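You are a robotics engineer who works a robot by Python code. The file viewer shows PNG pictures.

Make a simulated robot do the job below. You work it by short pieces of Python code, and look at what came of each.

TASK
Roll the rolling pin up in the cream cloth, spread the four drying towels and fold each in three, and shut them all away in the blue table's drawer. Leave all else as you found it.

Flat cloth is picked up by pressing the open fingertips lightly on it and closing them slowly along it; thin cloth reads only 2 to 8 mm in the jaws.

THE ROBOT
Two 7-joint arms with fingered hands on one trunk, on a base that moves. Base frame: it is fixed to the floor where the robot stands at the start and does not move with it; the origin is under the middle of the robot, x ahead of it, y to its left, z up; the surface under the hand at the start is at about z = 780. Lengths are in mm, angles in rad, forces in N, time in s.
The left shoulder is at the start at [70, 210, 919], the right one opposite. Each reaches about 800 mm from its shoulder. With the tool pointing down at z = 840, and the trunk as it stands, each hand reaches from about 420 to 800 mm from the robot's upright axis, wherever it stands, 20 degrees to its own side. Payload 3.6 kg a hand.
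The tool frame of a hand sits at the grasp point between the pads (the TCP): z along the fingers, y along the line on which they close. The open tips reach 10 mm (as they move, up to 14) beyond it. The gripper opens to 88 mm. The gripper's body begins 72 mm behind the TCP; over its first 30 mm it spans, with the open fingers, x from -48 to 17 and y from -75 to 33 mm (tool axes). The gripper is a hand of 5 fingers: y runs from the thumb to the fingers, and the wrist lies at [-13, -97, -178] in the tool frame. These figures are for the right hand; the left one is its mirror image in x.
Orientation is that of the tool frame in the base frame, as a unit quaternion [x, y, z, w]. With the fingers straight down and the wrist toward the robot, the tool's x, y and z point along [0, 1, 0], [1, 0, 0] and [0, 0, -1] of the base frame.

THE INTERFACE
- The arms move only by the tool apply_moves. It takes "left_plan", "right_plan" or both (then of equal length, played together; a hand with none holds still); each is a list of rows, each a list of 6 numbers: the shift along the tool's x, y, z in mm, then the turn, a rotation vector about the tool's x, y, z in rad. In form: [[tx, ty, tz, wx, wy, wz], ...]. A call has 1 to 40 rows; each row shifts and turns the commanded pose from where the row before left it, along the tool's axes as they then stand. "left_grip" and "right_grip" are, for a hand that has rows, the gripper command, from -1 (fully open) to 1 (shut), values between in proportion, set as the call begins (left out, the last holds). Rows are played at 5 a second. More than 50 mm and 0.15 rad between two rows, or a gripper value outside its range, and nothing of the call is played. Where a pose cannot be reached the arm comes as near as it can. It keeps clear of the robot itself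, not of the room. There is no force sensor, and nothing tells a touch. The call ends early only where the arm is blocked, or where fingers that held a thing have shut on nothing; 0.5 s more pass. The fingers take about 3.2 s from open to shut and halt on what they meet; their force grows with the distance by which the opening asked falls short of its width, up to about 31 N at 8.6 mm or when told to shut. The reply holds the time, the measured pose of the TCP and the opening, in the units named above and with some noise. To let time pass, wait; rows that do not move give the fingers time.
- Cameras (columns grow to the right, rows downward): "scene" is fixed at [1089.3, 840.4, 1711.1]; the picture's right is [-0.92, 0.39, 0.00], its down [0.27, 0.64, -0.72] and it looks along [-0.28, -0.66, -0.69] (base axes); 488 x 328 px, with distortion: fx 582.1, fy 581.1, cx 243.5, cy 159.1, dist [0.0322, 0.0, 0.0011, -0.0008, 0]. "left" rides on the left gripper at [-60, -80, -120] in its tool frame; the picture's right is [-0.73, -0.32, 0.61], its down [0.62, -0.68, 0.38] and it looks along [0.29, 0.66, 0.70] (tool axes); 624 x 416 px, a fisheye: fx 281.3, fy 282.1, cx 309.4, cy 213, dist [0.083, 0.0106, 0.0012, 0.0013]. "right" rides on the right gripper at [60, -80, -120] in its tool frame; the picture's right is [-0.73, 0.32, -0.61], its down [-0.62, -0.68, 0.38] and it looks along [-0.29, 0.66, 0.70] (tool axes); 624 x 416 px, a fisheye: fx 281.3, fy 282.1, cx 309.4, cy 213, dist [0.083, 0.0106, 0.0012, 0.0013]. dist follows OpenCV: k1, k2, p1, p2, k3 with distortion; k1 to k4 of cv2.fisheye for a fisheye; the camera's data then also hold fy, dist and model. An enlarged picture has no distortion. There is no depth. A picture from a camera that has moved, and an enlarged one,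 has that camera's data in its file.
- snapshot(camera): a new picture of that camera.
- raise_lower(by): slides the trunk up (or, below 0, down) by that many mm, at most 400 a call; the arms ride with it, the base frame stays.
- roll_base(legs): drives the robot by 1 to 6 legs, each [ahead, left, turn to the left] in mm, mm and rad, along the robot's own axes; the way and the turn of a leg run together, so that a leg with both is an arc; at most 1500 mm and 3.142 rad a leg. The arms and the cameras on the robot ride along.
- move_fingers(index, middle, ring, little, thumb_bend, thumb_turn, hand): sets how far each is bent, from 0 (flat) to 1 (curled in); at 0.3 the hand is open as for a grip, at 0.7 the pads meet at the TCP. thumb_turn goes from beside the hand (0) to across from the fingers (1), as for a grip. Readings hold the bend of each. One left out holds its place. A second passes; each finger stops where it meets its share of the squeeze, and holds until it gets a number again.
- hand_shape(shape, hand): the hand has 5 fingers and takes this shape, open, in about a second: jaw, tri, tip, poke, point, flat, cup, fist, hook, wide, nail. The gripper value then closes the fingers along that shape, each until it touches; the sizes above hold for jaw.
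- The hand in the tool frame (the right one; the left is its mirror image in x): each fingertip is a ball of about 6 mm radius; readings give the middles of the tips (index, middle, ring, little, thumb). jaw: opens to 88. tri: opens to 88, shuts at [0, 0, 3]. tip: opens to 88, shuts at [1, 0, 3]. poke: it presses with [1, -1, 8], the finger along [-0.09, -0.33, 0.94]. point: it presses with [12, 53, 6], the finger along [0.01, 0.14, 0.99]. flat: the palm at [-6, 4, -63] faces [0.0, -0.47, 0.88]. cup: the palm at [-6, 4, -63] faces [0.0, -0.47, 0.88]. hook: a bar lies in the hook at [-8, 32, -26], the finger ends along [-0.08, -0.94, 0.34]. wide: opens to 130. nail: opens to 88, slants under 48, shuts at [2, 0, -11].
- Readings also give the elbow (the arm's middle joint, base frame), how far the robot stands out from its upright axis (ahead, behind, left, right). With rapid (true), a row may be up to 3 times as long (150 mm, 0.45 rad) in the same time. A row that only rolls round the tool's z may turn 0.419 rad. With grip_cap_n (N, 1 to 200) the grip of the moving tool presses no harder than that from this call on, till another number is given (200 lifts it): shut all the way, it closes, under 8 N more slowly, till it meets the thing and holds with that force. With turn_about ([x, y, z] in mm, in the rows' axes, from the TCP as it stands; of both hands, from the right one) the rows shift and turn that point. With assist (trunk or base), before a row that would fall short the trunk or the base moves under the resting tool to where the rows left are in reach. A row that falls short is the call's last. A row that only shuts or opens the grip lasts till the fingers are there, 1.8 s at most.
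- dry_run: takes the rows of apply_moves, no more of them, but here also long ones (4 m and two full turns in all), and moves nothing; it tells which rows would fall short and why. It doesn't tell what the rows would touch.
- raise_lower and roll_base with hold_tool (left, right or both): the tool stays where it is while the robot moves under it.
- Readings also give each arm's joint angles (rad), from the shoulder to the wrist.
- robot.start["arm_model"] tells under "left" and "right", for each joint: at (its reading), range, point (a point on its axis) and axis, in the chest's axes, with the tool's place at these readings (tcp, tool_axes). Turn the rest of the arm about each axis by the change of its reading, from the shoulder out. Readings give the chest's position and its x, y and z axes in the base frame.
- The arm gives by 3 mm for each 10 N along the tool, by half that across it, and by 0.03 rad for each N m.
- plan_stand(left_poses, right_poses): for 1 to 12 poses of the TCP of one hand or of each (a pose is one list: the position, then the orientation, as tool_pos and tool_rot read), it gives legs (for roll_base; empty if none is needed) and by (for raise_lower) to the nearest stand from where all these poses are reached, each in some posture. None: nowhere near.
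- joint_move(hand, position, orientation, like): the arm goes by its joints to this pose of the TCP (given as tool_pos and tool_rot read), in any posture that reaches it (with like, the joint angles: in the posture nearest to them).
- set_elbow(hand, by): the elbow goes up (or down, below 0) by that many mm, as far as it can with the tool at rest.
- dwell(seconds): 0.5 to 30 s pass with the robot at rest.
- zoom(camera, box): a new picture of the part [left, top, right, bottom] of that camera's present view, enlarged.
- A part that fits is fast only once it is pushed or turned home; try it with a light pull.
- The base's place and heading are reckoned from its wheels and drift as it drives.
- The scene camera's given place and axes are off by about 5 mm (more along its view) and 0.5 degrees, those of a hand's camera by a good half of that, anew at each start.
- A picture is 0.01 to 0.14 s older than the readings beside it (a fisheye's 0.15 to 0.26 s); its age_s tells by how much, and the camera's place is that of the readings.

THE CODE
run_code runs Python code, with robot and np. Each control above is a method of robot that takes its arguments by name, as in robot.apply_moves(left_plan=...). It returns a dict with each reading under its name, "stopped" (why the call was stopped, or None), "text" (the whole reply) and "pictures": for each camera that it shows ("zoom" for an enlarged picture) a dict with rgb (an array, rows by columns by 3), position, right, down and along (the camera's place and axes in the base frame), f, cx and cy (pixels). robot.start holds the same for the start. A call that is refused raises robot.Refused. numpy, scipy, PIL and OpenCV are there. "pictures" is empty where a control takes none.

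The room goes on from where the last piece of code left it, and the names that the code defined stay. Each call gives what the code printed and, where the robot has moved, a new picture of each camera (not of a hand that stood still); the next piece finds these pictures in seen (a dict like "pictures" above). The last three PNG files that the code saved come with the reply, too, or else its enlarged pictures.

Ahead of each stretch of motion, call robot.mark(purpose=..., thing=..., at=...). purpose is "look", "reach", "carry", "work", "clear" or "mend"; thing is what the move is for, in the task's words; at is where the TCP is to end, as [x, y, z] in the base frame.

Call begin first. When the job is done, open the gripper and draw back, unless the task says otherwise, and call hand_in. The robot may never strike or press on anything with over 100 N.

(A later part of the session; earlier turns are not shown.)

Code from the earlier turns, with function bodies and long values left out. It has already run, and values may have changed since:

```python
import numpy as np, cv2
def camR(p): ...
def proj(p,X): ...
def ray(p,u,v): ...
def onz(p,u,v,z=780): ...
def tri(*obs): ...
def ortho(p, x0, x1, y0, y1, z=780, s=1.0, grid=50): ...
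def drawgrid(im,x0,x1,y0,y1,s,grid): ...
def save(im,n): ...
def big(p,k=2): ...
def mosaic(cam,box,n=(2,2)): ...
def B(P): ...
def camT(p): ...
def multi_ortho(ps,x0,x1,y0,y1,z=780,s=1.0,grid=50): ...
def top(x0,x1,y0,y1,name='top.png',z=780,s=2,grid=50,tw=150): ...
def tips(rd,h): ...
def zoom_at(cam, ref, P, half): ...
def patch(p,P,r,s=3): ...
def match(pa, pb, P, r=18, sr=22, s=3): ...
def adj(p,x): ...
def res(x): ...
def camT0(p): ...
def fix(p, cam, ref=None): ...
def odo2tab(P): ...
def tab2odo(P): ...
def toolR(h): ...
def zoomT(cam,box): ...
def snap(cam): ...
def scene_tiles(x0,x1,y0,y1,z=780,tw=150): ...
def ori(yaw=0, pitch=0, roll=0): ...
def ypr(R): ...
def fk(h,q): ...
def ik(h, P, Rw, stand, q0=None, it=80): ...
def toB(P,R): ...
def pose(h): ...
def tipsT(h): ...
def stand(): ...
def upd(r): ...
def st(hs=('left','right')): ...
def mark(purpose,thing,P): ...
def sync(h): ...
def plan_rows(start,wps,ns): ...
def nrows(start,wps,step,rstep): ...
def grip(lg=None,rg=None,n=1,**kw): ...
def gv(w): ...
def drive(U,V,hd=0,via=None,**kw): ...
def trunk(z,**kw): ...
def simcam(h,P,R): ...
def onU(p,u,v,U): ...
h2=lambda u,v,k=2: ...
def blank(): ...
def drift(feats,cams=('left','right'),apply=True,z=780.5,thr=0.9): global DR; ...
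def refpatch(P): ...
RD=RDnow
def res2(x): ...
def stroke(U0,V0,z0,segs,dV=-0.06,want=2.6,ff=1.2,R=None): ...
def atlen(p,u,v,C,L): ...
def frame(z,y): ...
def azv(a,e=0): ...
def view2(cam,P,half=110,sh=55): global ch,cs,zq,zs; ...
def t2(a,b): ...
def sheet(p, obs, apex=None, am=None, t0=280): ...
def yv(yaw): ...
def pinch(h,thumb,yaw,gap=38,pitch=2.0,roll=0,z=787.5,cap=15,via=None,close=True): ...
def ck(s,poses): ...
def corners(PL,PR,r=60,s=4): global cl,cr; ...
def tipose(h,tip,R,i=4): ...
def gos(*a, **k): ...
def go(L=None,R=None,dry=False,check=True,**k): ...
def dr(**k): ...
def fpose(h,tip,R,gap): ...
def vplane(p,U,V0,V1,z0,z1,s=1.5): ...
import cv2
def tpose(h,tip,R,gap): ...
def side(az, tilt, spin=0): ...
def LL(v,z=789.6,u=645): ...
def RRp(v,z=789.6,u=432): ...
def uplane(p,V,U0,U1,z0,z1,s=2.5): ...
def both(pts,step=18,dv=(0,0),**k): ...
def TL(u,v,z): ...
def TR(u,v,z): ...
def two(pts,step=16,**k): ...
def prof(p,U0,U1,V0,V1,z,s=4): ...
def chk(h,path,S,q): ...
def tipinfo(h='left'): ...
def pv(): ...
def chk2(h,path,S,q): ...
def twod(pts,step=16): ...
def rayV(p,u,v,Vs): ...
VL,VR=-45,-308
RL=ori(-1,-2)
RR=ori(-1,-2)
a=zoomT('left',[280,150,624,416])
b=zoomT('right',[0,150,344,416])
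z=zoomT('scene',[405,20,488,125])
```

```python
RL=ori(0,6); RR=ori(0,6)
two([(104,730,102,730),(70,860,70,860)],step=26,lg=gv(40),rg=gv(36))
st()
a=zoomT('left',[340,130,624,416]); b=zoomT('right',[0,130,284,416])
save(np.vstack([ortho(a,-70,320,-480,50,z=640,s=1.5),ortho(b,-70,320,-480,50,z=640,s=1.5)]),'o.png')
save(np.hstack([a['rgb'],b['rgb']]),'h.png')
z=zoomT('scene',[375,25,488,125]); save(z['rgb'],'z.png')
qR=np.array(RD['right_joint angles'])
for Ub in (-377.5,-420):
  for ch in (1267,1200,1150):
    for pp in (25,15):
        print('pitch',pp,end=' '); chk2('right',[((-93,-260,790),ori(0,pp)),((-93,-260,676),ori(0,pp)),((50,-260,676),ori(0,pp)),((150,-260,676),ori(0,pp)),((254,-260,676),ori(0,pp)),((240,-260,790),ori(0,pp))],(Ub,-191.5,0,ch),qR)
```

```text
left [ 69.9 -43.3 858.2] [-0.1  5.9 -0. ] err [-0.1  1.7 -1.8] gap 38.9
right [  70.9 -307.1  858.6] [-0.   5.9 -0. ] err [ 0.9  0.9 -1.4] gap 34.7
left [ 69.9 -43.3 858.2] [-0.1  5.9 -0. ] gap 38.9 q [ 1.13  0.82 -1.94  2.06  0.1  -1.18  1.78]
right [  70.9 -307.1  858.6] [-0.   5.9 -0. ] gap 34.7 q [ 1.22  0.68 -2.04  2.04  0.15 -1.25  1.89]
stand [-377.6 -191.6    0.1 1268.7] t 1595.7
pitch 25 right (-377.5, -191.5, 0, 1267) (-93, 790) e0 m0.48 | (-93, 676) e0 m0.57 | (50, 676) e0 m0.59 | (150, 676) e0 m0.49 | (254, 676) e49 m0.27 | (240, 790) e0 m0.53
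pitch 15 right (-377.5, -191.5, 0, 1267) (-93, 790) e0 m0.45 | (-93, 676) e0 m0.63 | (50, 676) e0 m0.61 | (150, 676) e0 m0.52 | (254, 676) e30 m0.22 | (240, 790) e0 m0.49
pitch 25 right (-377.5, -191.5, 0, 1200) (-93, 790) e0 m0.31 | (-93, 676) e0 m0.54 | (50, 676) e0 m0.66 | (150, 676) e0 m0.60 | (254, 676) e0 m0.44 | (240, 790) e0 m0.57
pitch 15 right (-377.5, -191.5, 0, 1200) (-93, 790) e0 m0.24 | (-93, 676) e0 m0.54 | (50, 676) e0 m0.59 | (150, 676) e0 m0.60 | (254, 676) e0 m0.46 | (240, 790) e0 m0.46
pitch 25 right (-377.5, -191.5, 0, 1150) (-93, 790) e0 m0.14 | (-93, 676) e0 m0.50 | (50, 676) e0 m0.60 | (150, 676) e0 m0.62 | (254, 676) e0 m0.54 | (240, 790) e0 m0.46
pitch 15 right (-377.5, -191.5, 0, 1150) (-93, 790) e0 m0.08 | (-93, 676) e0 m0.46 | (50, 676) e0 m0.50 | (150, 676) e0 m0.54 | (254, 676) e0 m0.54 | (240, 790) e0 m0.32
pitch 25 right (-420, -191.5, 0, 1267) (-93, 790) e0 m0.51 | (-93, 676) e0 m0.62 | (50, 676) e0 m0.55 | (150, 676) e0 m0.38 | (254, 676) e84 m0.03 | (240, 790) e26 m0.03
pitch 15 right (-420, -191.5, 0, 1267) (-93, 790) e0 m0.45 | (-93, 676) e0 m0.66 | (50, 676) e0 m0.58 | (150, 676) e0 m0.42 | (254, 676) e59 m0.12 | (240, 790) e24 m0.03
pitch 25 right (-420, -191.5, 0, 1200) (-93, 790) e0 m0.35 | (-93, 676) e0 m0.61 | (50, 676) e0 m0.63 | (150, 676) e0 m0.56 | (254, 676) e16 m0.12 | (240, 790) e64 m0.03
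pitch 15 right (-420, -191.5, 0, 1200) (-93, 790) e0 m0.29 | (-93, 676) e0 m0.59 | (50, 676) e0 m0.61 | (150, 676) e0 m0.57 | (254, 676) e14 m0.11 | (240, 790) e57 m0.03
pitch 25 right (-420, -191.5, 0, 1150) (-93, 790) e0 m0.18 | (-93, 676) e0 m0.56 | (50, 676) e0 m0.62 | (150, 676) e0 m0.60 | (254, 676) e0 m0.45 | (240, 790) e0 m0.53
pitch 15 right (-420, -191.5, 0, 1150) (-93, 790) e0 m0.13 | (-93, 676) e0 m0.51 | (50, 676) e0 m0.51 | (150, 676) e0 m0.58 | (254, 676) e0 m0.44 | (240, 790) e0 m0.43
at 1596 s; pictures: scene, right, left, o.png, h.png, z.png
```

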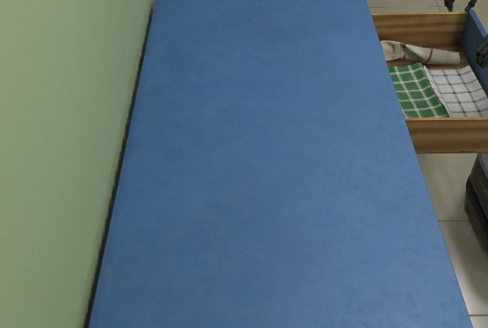

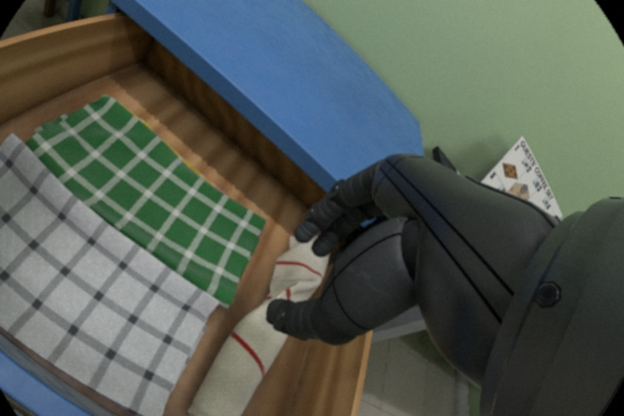

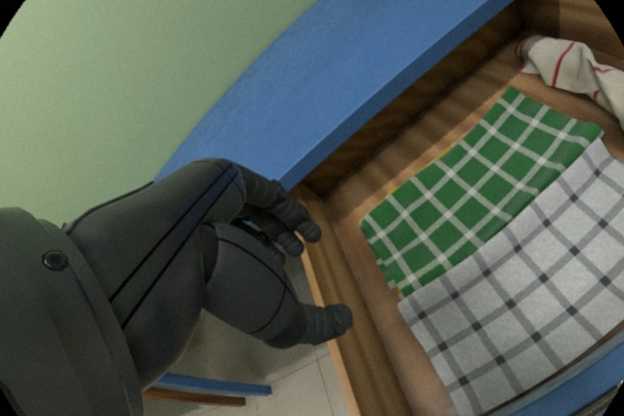

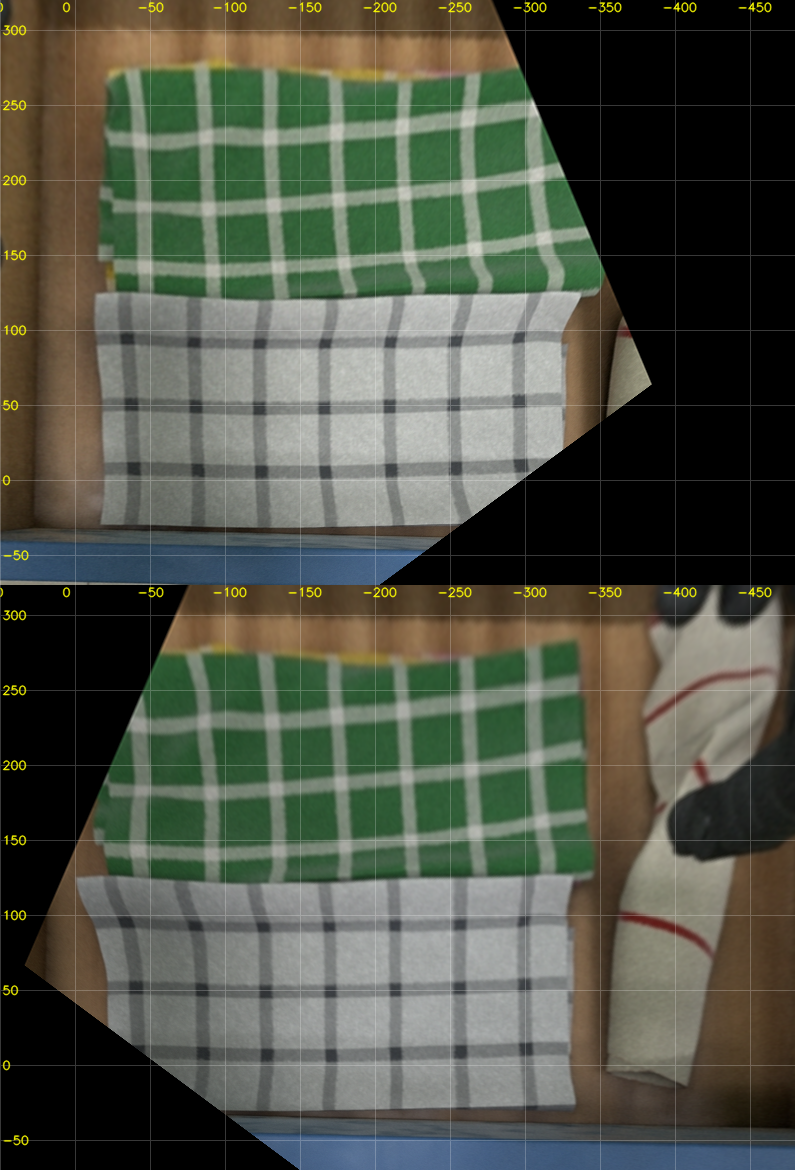

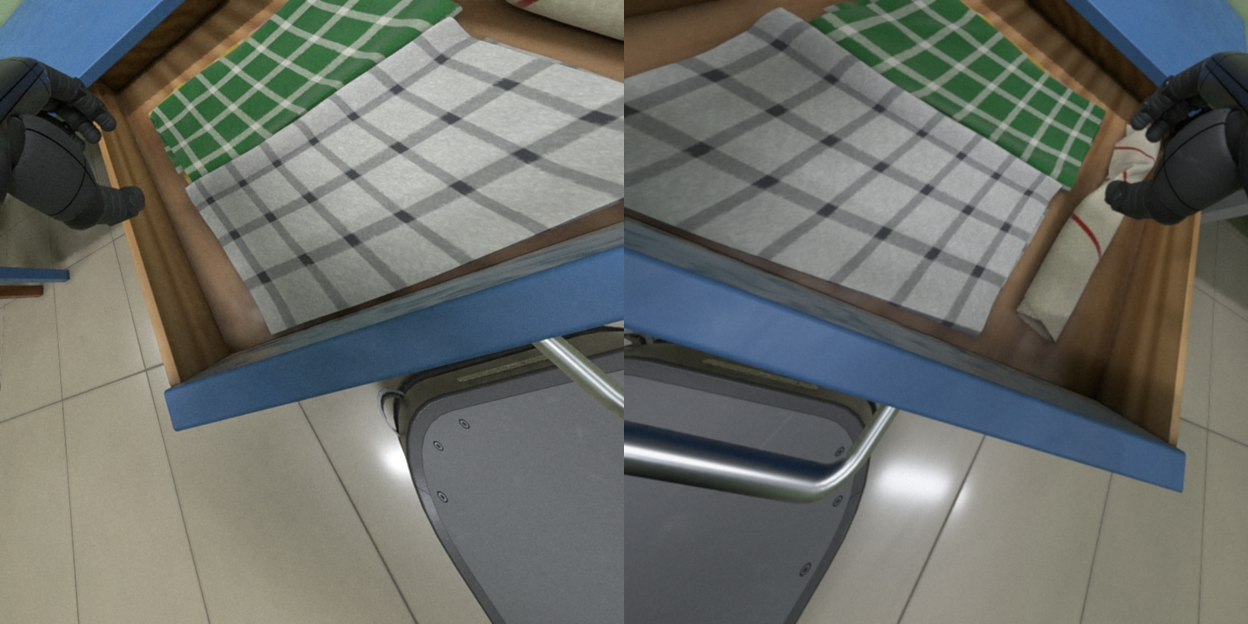

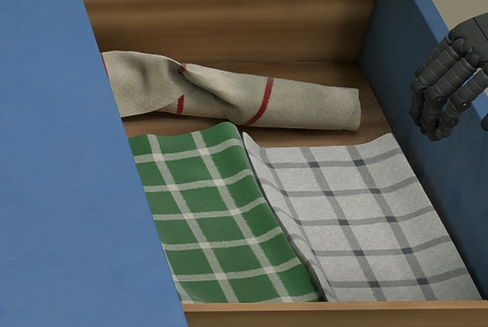

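```python
a=zoomT('left',[495,10,624,140]); b=zoomT('right',[170,220,350,416])
save(np.hstack([a['rgb'],b['rgb']]),'h.png')
z=zoomT('scene',[378,32,468,75]); save(cv2.resize(z['rgb'],None,fx=2,fy=2,interpolation=cv2.INTER_CUBIC),'z.png')
a2=zoomT('left',[340,130,624,416]); b2=zoomT('right',[0,130,284,416]); l=snap('left'); r_=snap('right')
o1=ortho(b2,-130,-20,-480,-150,z=681,s=2.4,grid=25); o2=ortho(b2,-130,-20,-480,-150,z=748,s=2.4,grid=25)
o3=ortho(r_,250,340,-480,-150,z=780.5,s=2.4,grid=25); o4=ortho(l,250,340,-330,0,z=780.5,s=2.4,grid=25)
save(np.vstack([o3,o4,o2,o1]),'o.png')
```

```text
at 1596 s; pictures: h.png, z.png, o.png
```

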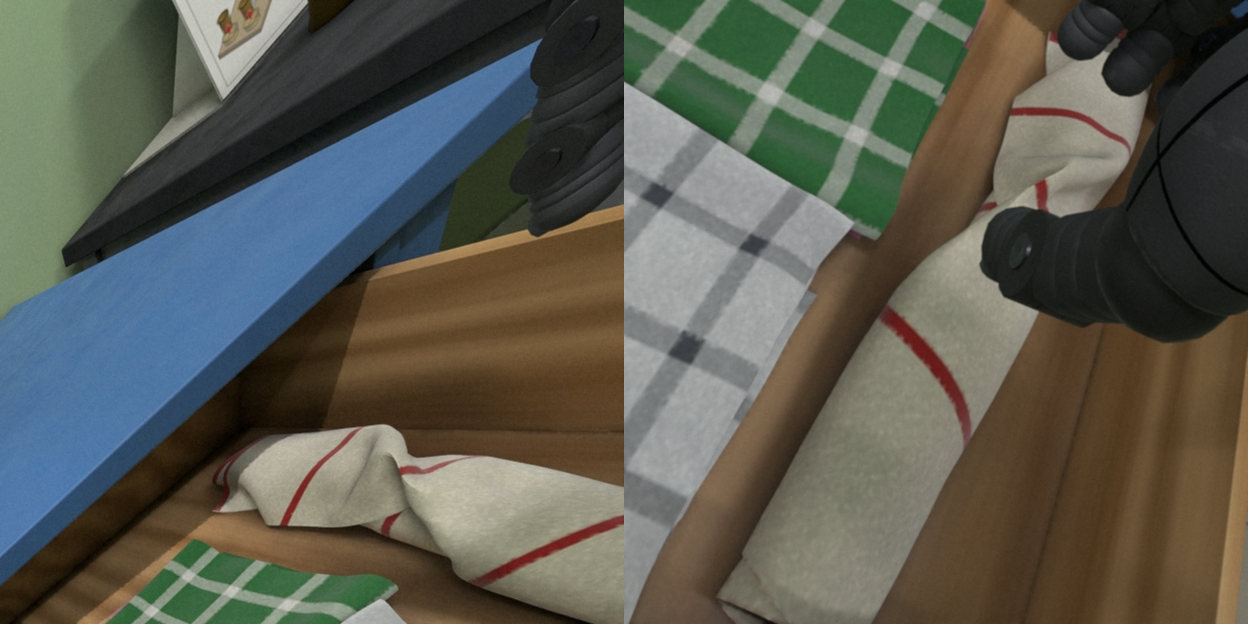

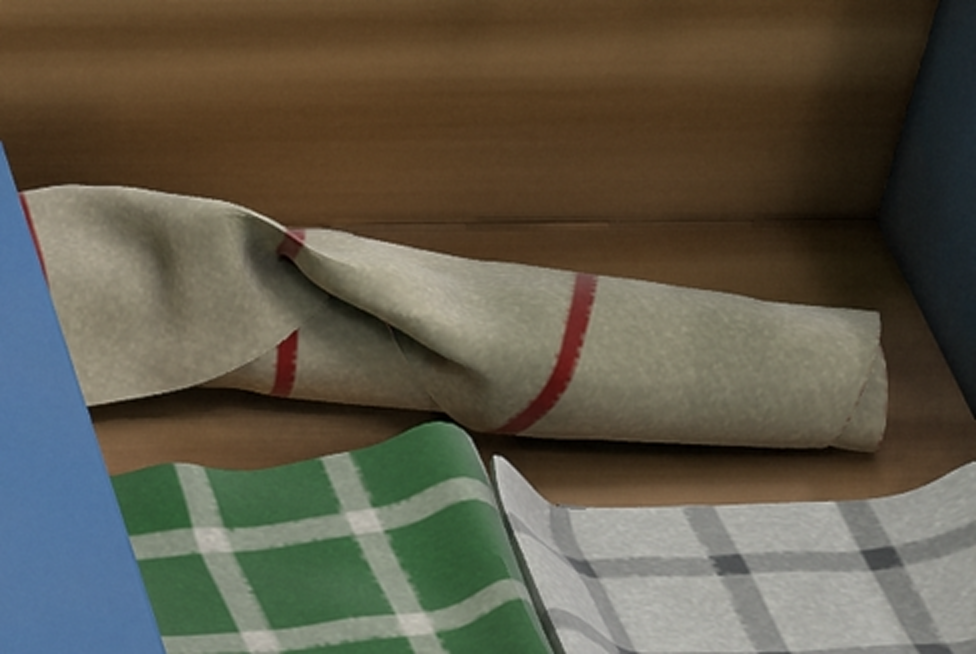

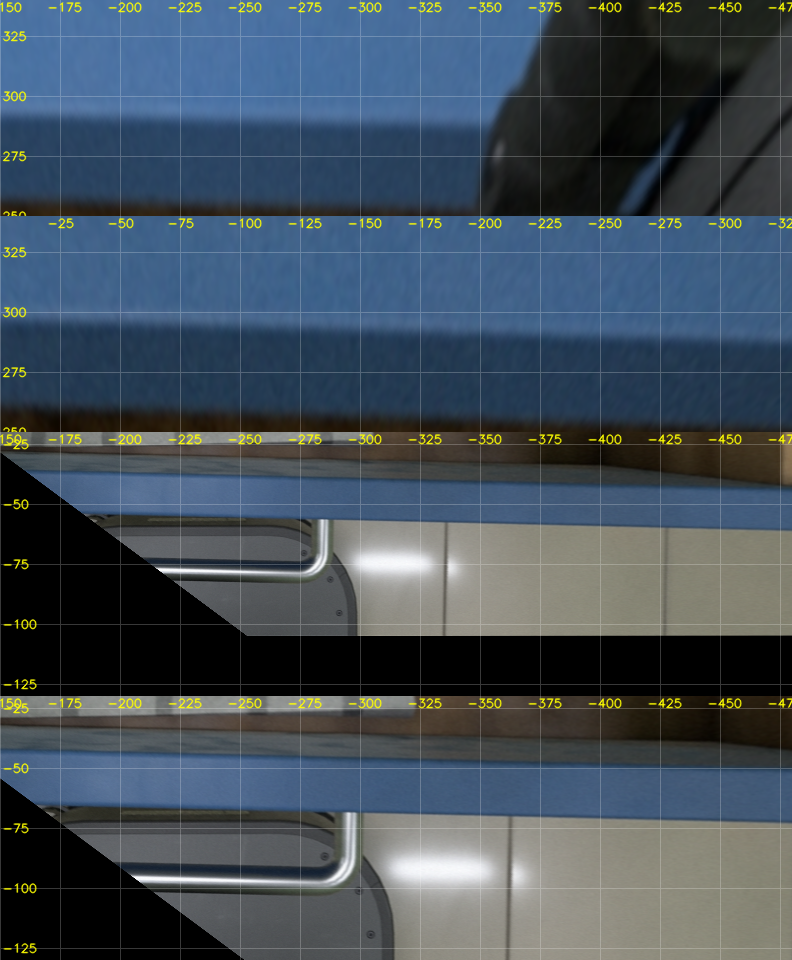

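```python
mark('reach',"blue table's drawer",np.array([-94.5,-232,675.5]))
RH=ori(-1.3,25); PH0=np.array([-94.5,-232,675.5])
go(L=[(np.array([50,0,940.]),ori(0,12))],R=[(PH0+[0,0,185],RH)],step=28,rg=gv(36))
trunk(1198); sync('left'); sync('right')
go(R=[(PH0+[0,0,45],RH)],step=20)
st(); b=zoomT('right',[170,150,400,380]); save(b['rgb'],'b.png')
save(ortho(b,-130,-30,-320,-150,z=681,s=4,grid=25),'o.png'); print(np.round(tipsT('right')))
```

```text
left [ 49.5   2.  938. ] [-0.1 12.1 -0.1] err [-0.5  2.  -2. ] gap 38.9
right [ -93.7 -231.9  858.9] [-1.3 25.  -0.2] err [ 0.8  0.1 -1.6] gap 35.0
right [ -94.6 -231.9  720. ] [-1.3 25.1 -0.2] err [-0.1  0.1 -0.5] gap 35.0
left [ 49.8   1.6 867.8] [-0.1 12.1 -0.1] gap 38.9 q [ 1.24  1.08 -1.95  2.35  0.04 -1.23  1.73]
right [ -94.6 -231.9  720. ] [-1.3 25.1 -0.2] gap 35.0 q [-0.56  0.2  -0.75  1.9  -1.35 -0.81  1.4 ]
stand [-377.6 -191.6    0.1 1198.3] t 1602.9
[[ -71. -227.  727.]
 [ -72. -240.  727.]
 [ -73. -255.  730.]
 [ -76. -268.  740.]
 [-116. -232.  707.]]
at 1603 s; pictures: scene, right, left, b.png, o.png
```

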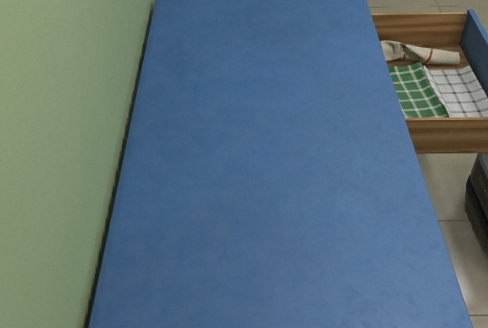

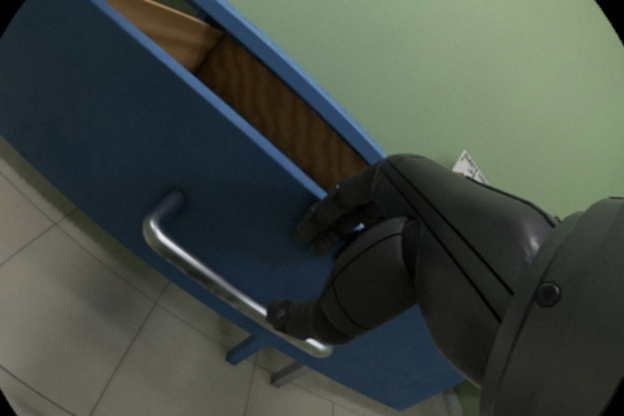

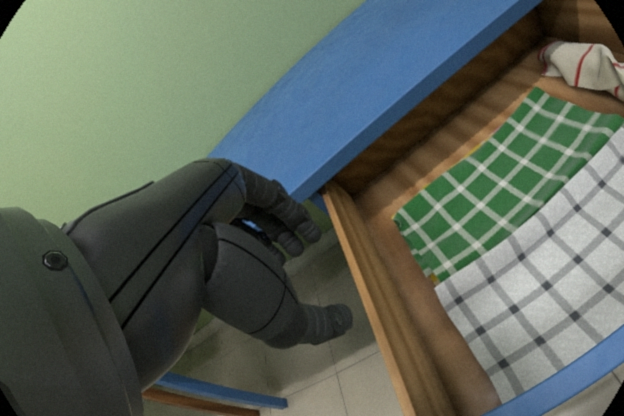

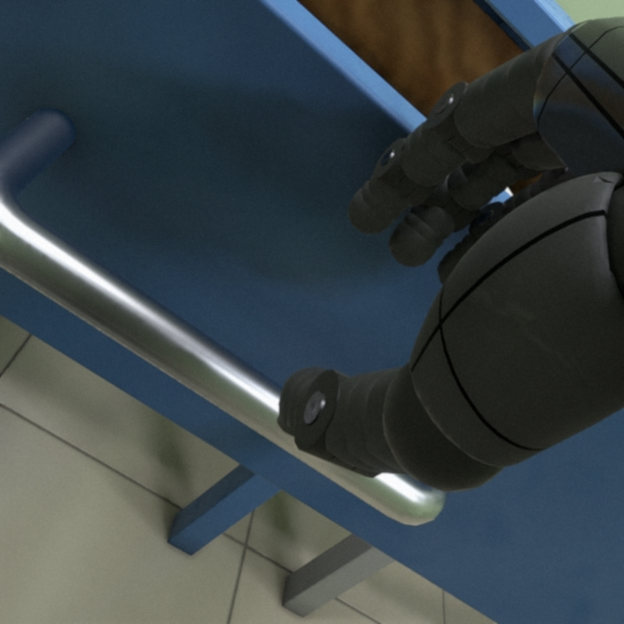

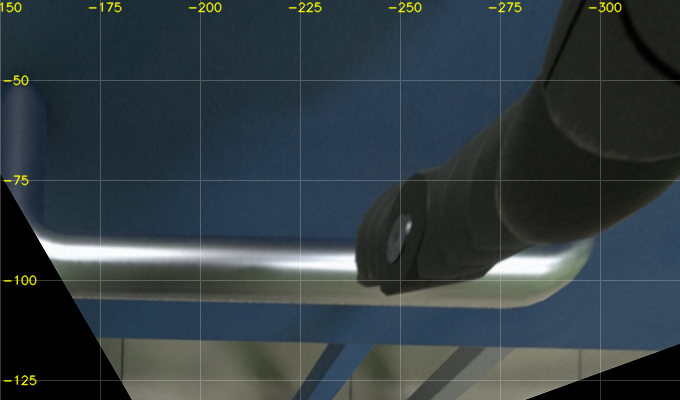

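```python
PH0=np.array([-95.5,-232,675.5])
go(R=[(PH0,RH)],step=12)
grip(rg=1,n=3,grip_cap_n=22)
st(('right',))
ax=np.array([1,-0.022,0])
mark('work',"blue table's drawer",PH0+346*ax)
go(R=[(PH0+14*ax,RH),(PH0+40*ax,RH),(PH0+300*ax,RH),(PH0+322*ax,RH),(PH0+333*ax,RH)],ns=[2,2,14,2,2])
st(('right',))
z=zoomT('scene',[350,0,440,160]); save(z['rgb'],'z.png')
```

```text
right [ -95.5 -232.   674.6] [-1.3 25.1 -0.2] err [-0.   0.  -0.9] gap 35.0
gaps 38.9 4.1
right [ -95.2 -232.2  672.5] [-1.2 24.8 -0.2] gap 4.1 q [-0.47  0.22 -0.81  1.7  -1.41 -0.84  1.59]
stand [-377.5 -191.5    0.1 1197.7] t 1606.7
right [ 237.7 -239.4  670.8] [-1.1 24.9 -0.2] err [ 0.2 -0.1 -4.7] gap 3.0
right [ 237.7 -239.4  670.8] [-1.1 24.9 -0.2] gap 3.0 q [ 0.45 -0.03 -0.71  0.79 -0.99 -0.52  1.53]
stand [-377.6 -191.6    0.1 1197.7] t 1611.7
at 1612 s; pictures: scene, right, z.png
```

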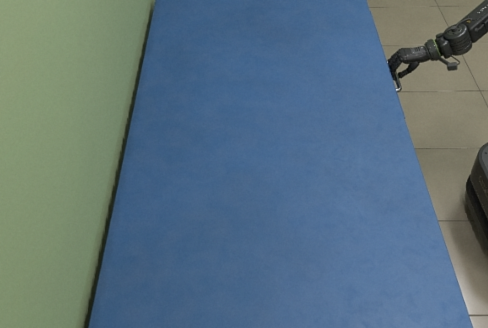

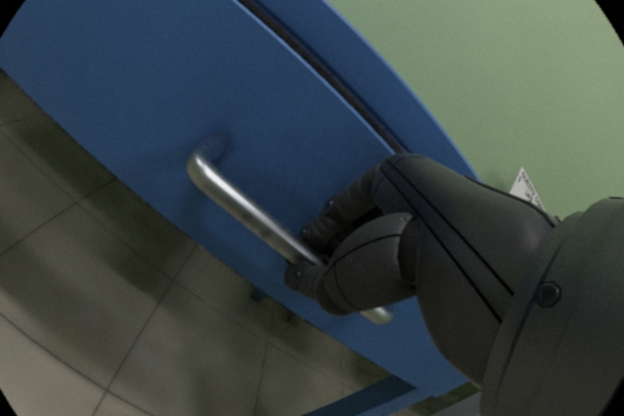

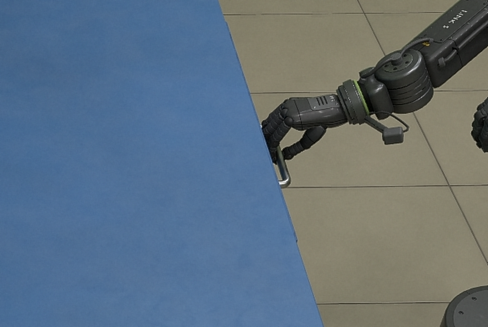

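```python
r=go(R=[(PH0+349*ax+[0,0,-1.5],RH)],step=3)
st(('right',))
b=zoomT('right',[170,0,470,300]); save(b['rgb'],'b.png')
z=zoomT('scene',[365,20,430,160]); save(z['rgb'],'z.png')
```

```text
right [ 254.1 -239.5  670.5] [-1.1 25.  -0.1] err [ 0.6  0.2 -3.5] gap 3.2
right [ 254.1 -239.5  670.5] [-1.1 25.  -0.1] gap 3.2 q [ 0.57 -0.02 -0.9   0.64 -0.93 -0.53  1.7 ]
stand [-377.6 -191.6    0.1 1197.8] t 1613.4
at 1613 s; pictures: scene, right, b.png, z.png
```

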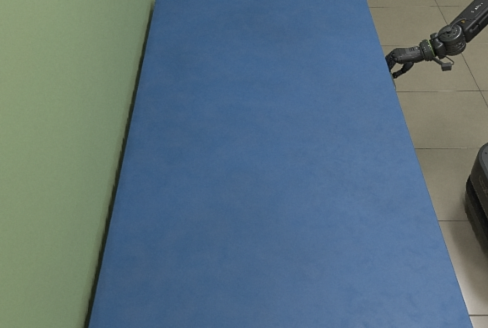

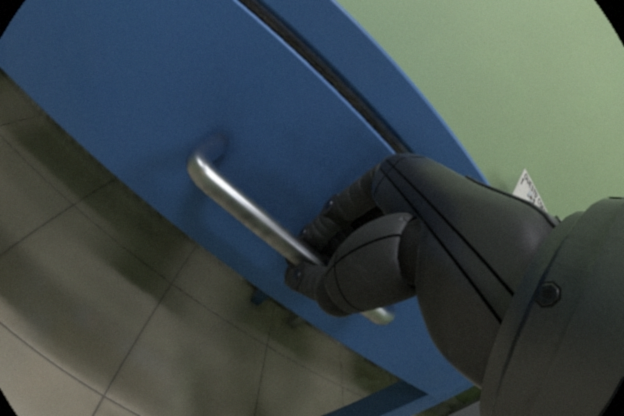

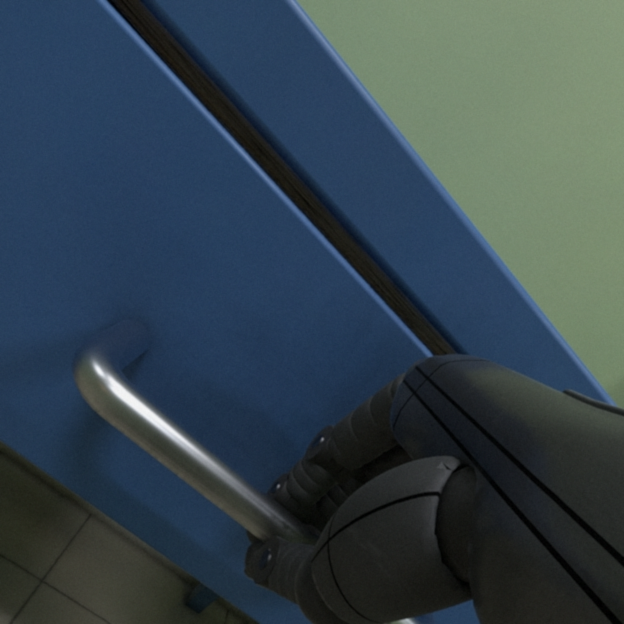

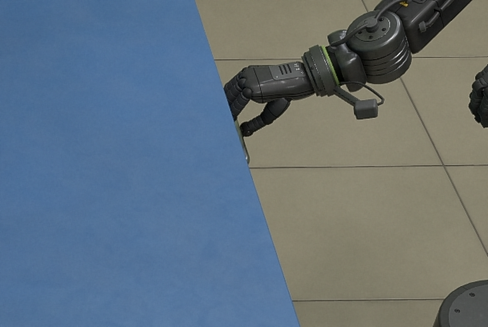

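```python
s0=robot.start['pictures']['scene']['rgb']; s1=snap('scene')['rgb']
crop=lambda im: cv2.resize(im[45:110,372:420],None,fx=9,fy=9,interpolation=cv2.INTER_CUBIC)
r=go(R=[(PH0+353*ax+[0,0,-1.5],RH)],step=2)
st(('right',)); s2=snap('scene')['rgb']
save(np.hstack([crop(s0),crop(s1),crop(s2)]),'c.png')
```

```text
right [ 256.4 -239.3  669.6] [-1.1 25.  -0.1] err [-1.1  0.5 -4.4] gap 3.7
right [ 256.4 -239.3  669.6] [-1.1 25.  -0.1] gap 3.7 q [ 0.61 -0.02 -0.98  0.6  -0.91 -0.54  1.77]
stand [-377.7 -191.5    0.1 1197.7] t 1614.5
at 1615 s; pictures: scene, c.png
```

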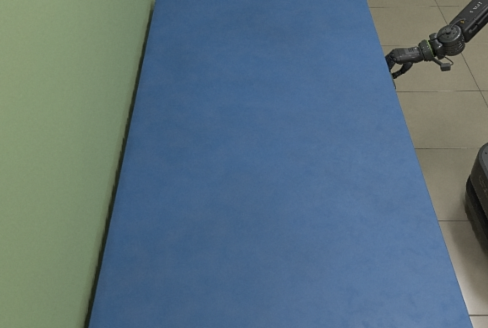

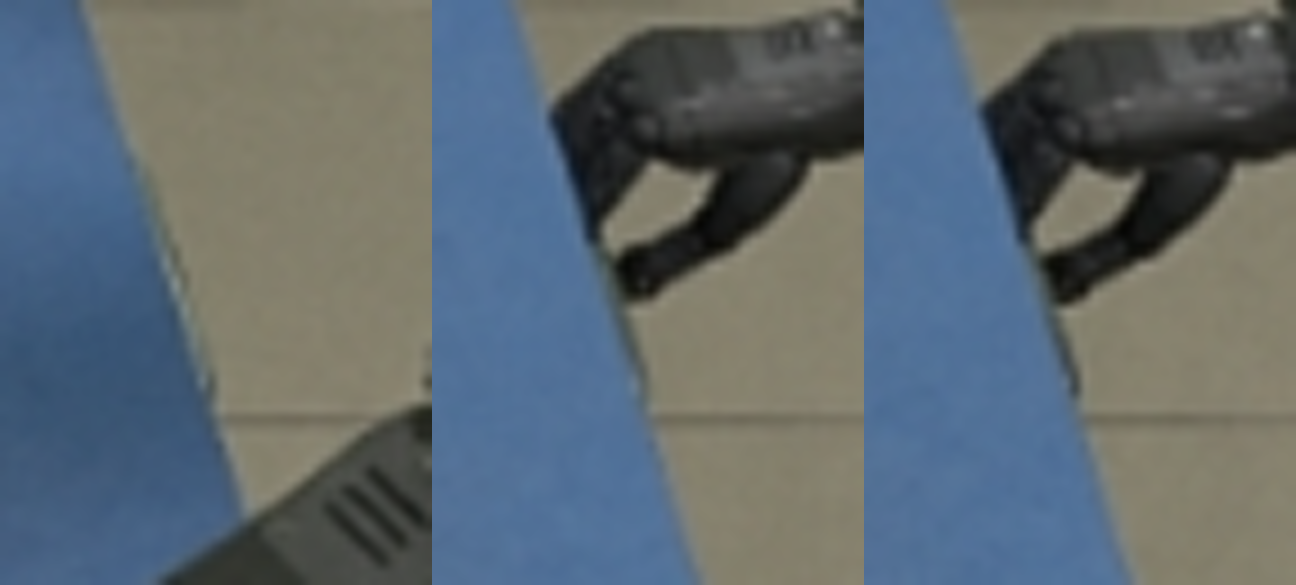

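```python
mark('clear',"blue table's drawer",np.array([60,-330,870.]))
PE=PH0+348*ax
gos(R=[(PH0+352*ax+[0,0,-2],RH),(PE+[0,0,-1],RH)],rg=gv(34),ns=[4,3],hold=1)
st(('right',))
go(R=[(PE+[-2,0,40],RH),(PE+[-14,0,70],RH),(np.array([160,-280,815.]),ori(0,20)),(np.array([55,-335,868.]),ori(0,12))],step=26)
st()
s3=snap('scene')['rgb']; save(np.hstack([crop(s0),crop(s3)]),'c.png')
a=zoomT('left',[300,0,624,330]); b=zoomT('right',[0,0,330,330]); save(np.hstack([a['rgb'],b['rgb']]),'h.png')
```

```text
right [ 252.  -238.5  672.8] [-1.4 24.9  0.2] err [-0.5  1.2 -1.7] gap 33.4
right [ 252.  -238.5  672.8] [-1.4 24.9  0.2] gap 33.4 q [ 0.58  0.   -0.97  0.68 -0.86 -0.56  1.71]
stand [-377.5 -191.5    0.1 1197.7] t 1618.2
right [  55.3 -335.   866.4] [ 0.  12.2 -0. ] err [ 0.3 -0.  -1.6] gap 33.4
left [ 50.1   1.7 867.8] [-0.1 12.1 -0.1] gap 38.9 q [ 1.24  1.09 -1.95  2.36  0.04 -1.23  1.73]
right [  55.3 -335.   866.4] [ 0.  12.2 -0. ] gap 33.4 q [ 0.22  0.73 -0.81  2.32 -0.06 -1.39  1.04]
stand [-377.5 -191.5    0.1 1197.8] t 1621.6
at 1622 s; pictures: scene, right, c.png, h.png
```

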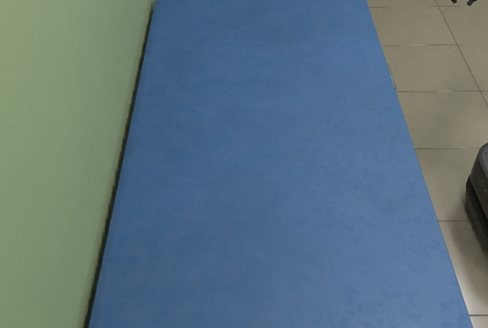

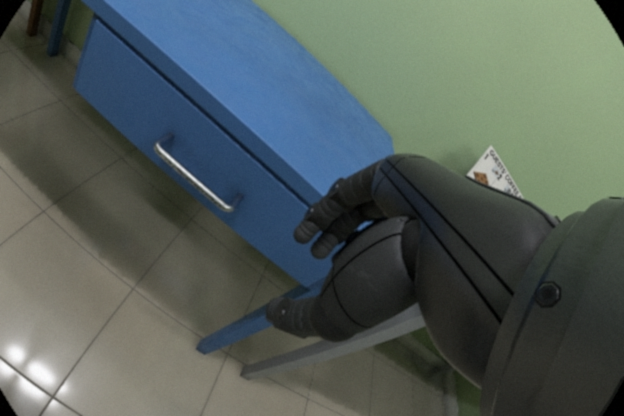

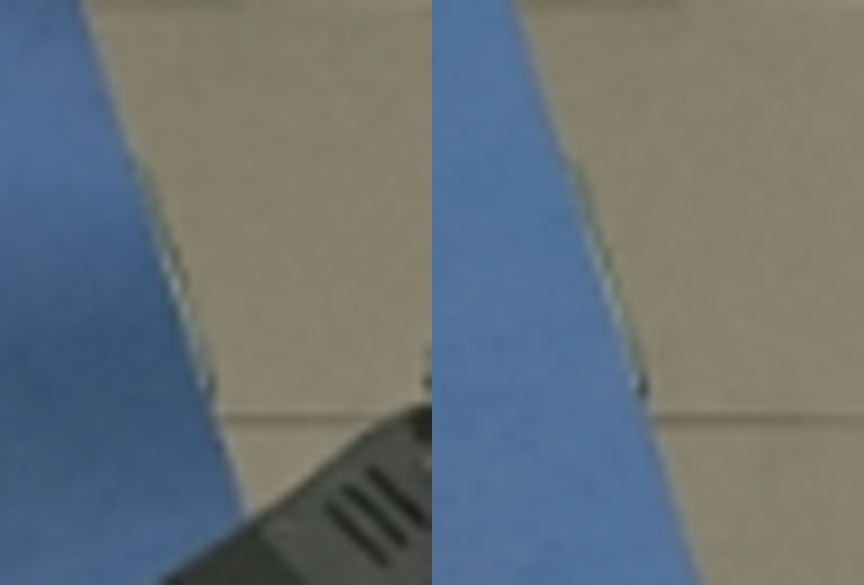

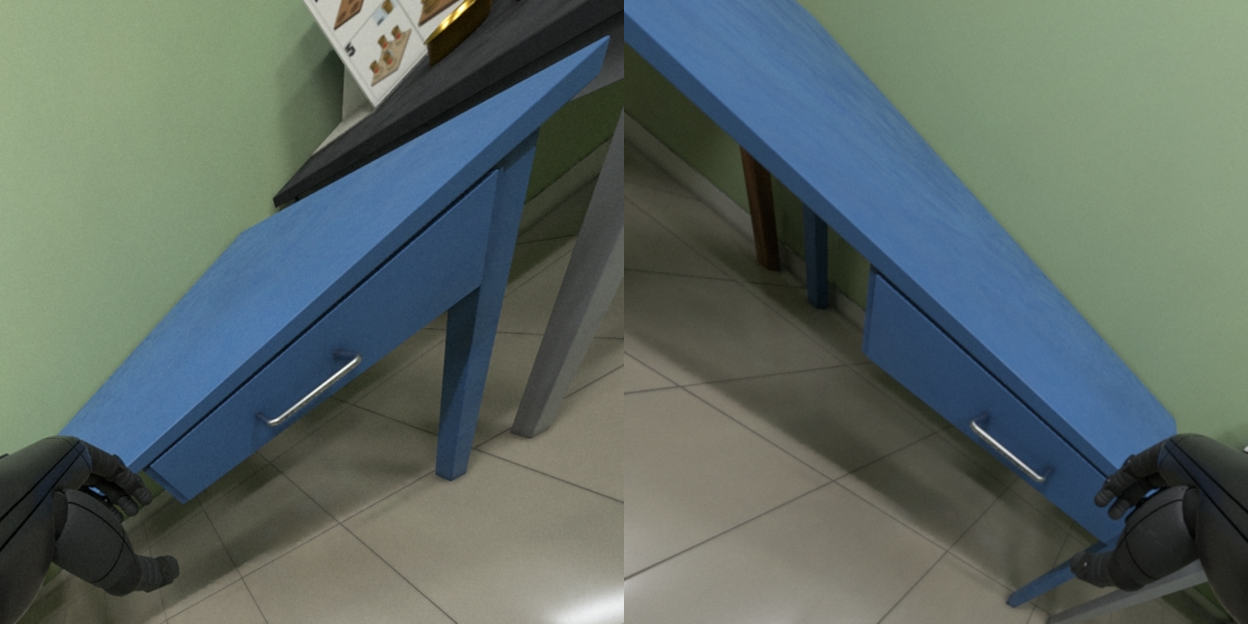

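```python
mark('clear',"blue table's drawer",np.array([35,-170,870.]))
go(L=[(np.array([35,5,872.]),ori(0,12))],R=[(np.array([38,-345,872.]),ori(0,12))],lg=-1,rg=-1,step=3,hold=3)
st()
```

```text
left [ 35.1   5.  871.6] [ 0.4 12.  -0.1] err [ 0.1 -0.  -0.4] gap 82.6
right [  37.9 -344.7  870.6] [ 0.  12.1  0. ] err [-0.1  0.3 -1.4] gap 80.5
left [ 35.1   5.  871.6] [ 0.4 12.  -0.1] gap 82.6 q [ 1.23  1.12 -1.96  2.41  0.02 -1.26  1.73]
right [  37.9 -344.7  870.6] [ 0.  12.1  0. ] gap 80.5 q [ 0.19  0.79 -0.81  2.39 -0.06 -1.4   1.08]
stand [-377.5 -191.5    0.1 1197.2] t 1624.3
at 1624 s; pictures: scene, right, left
```

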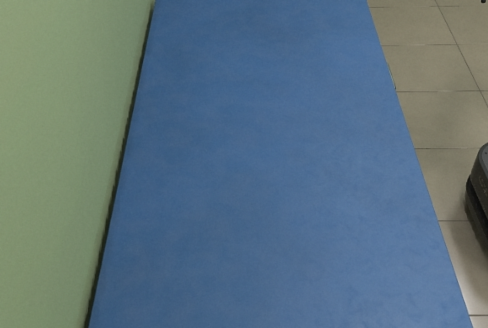

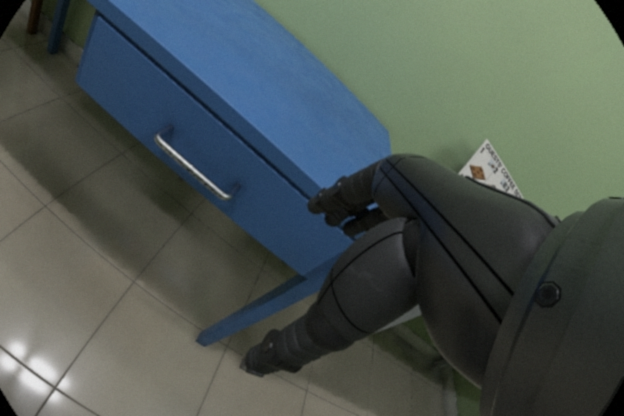

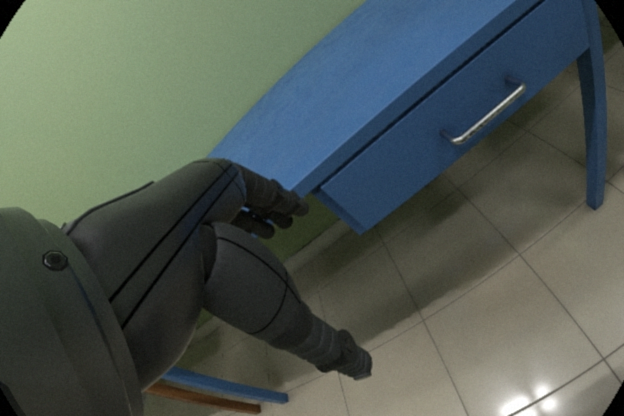

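Request:
hand_in()

```text
Handed in.
```

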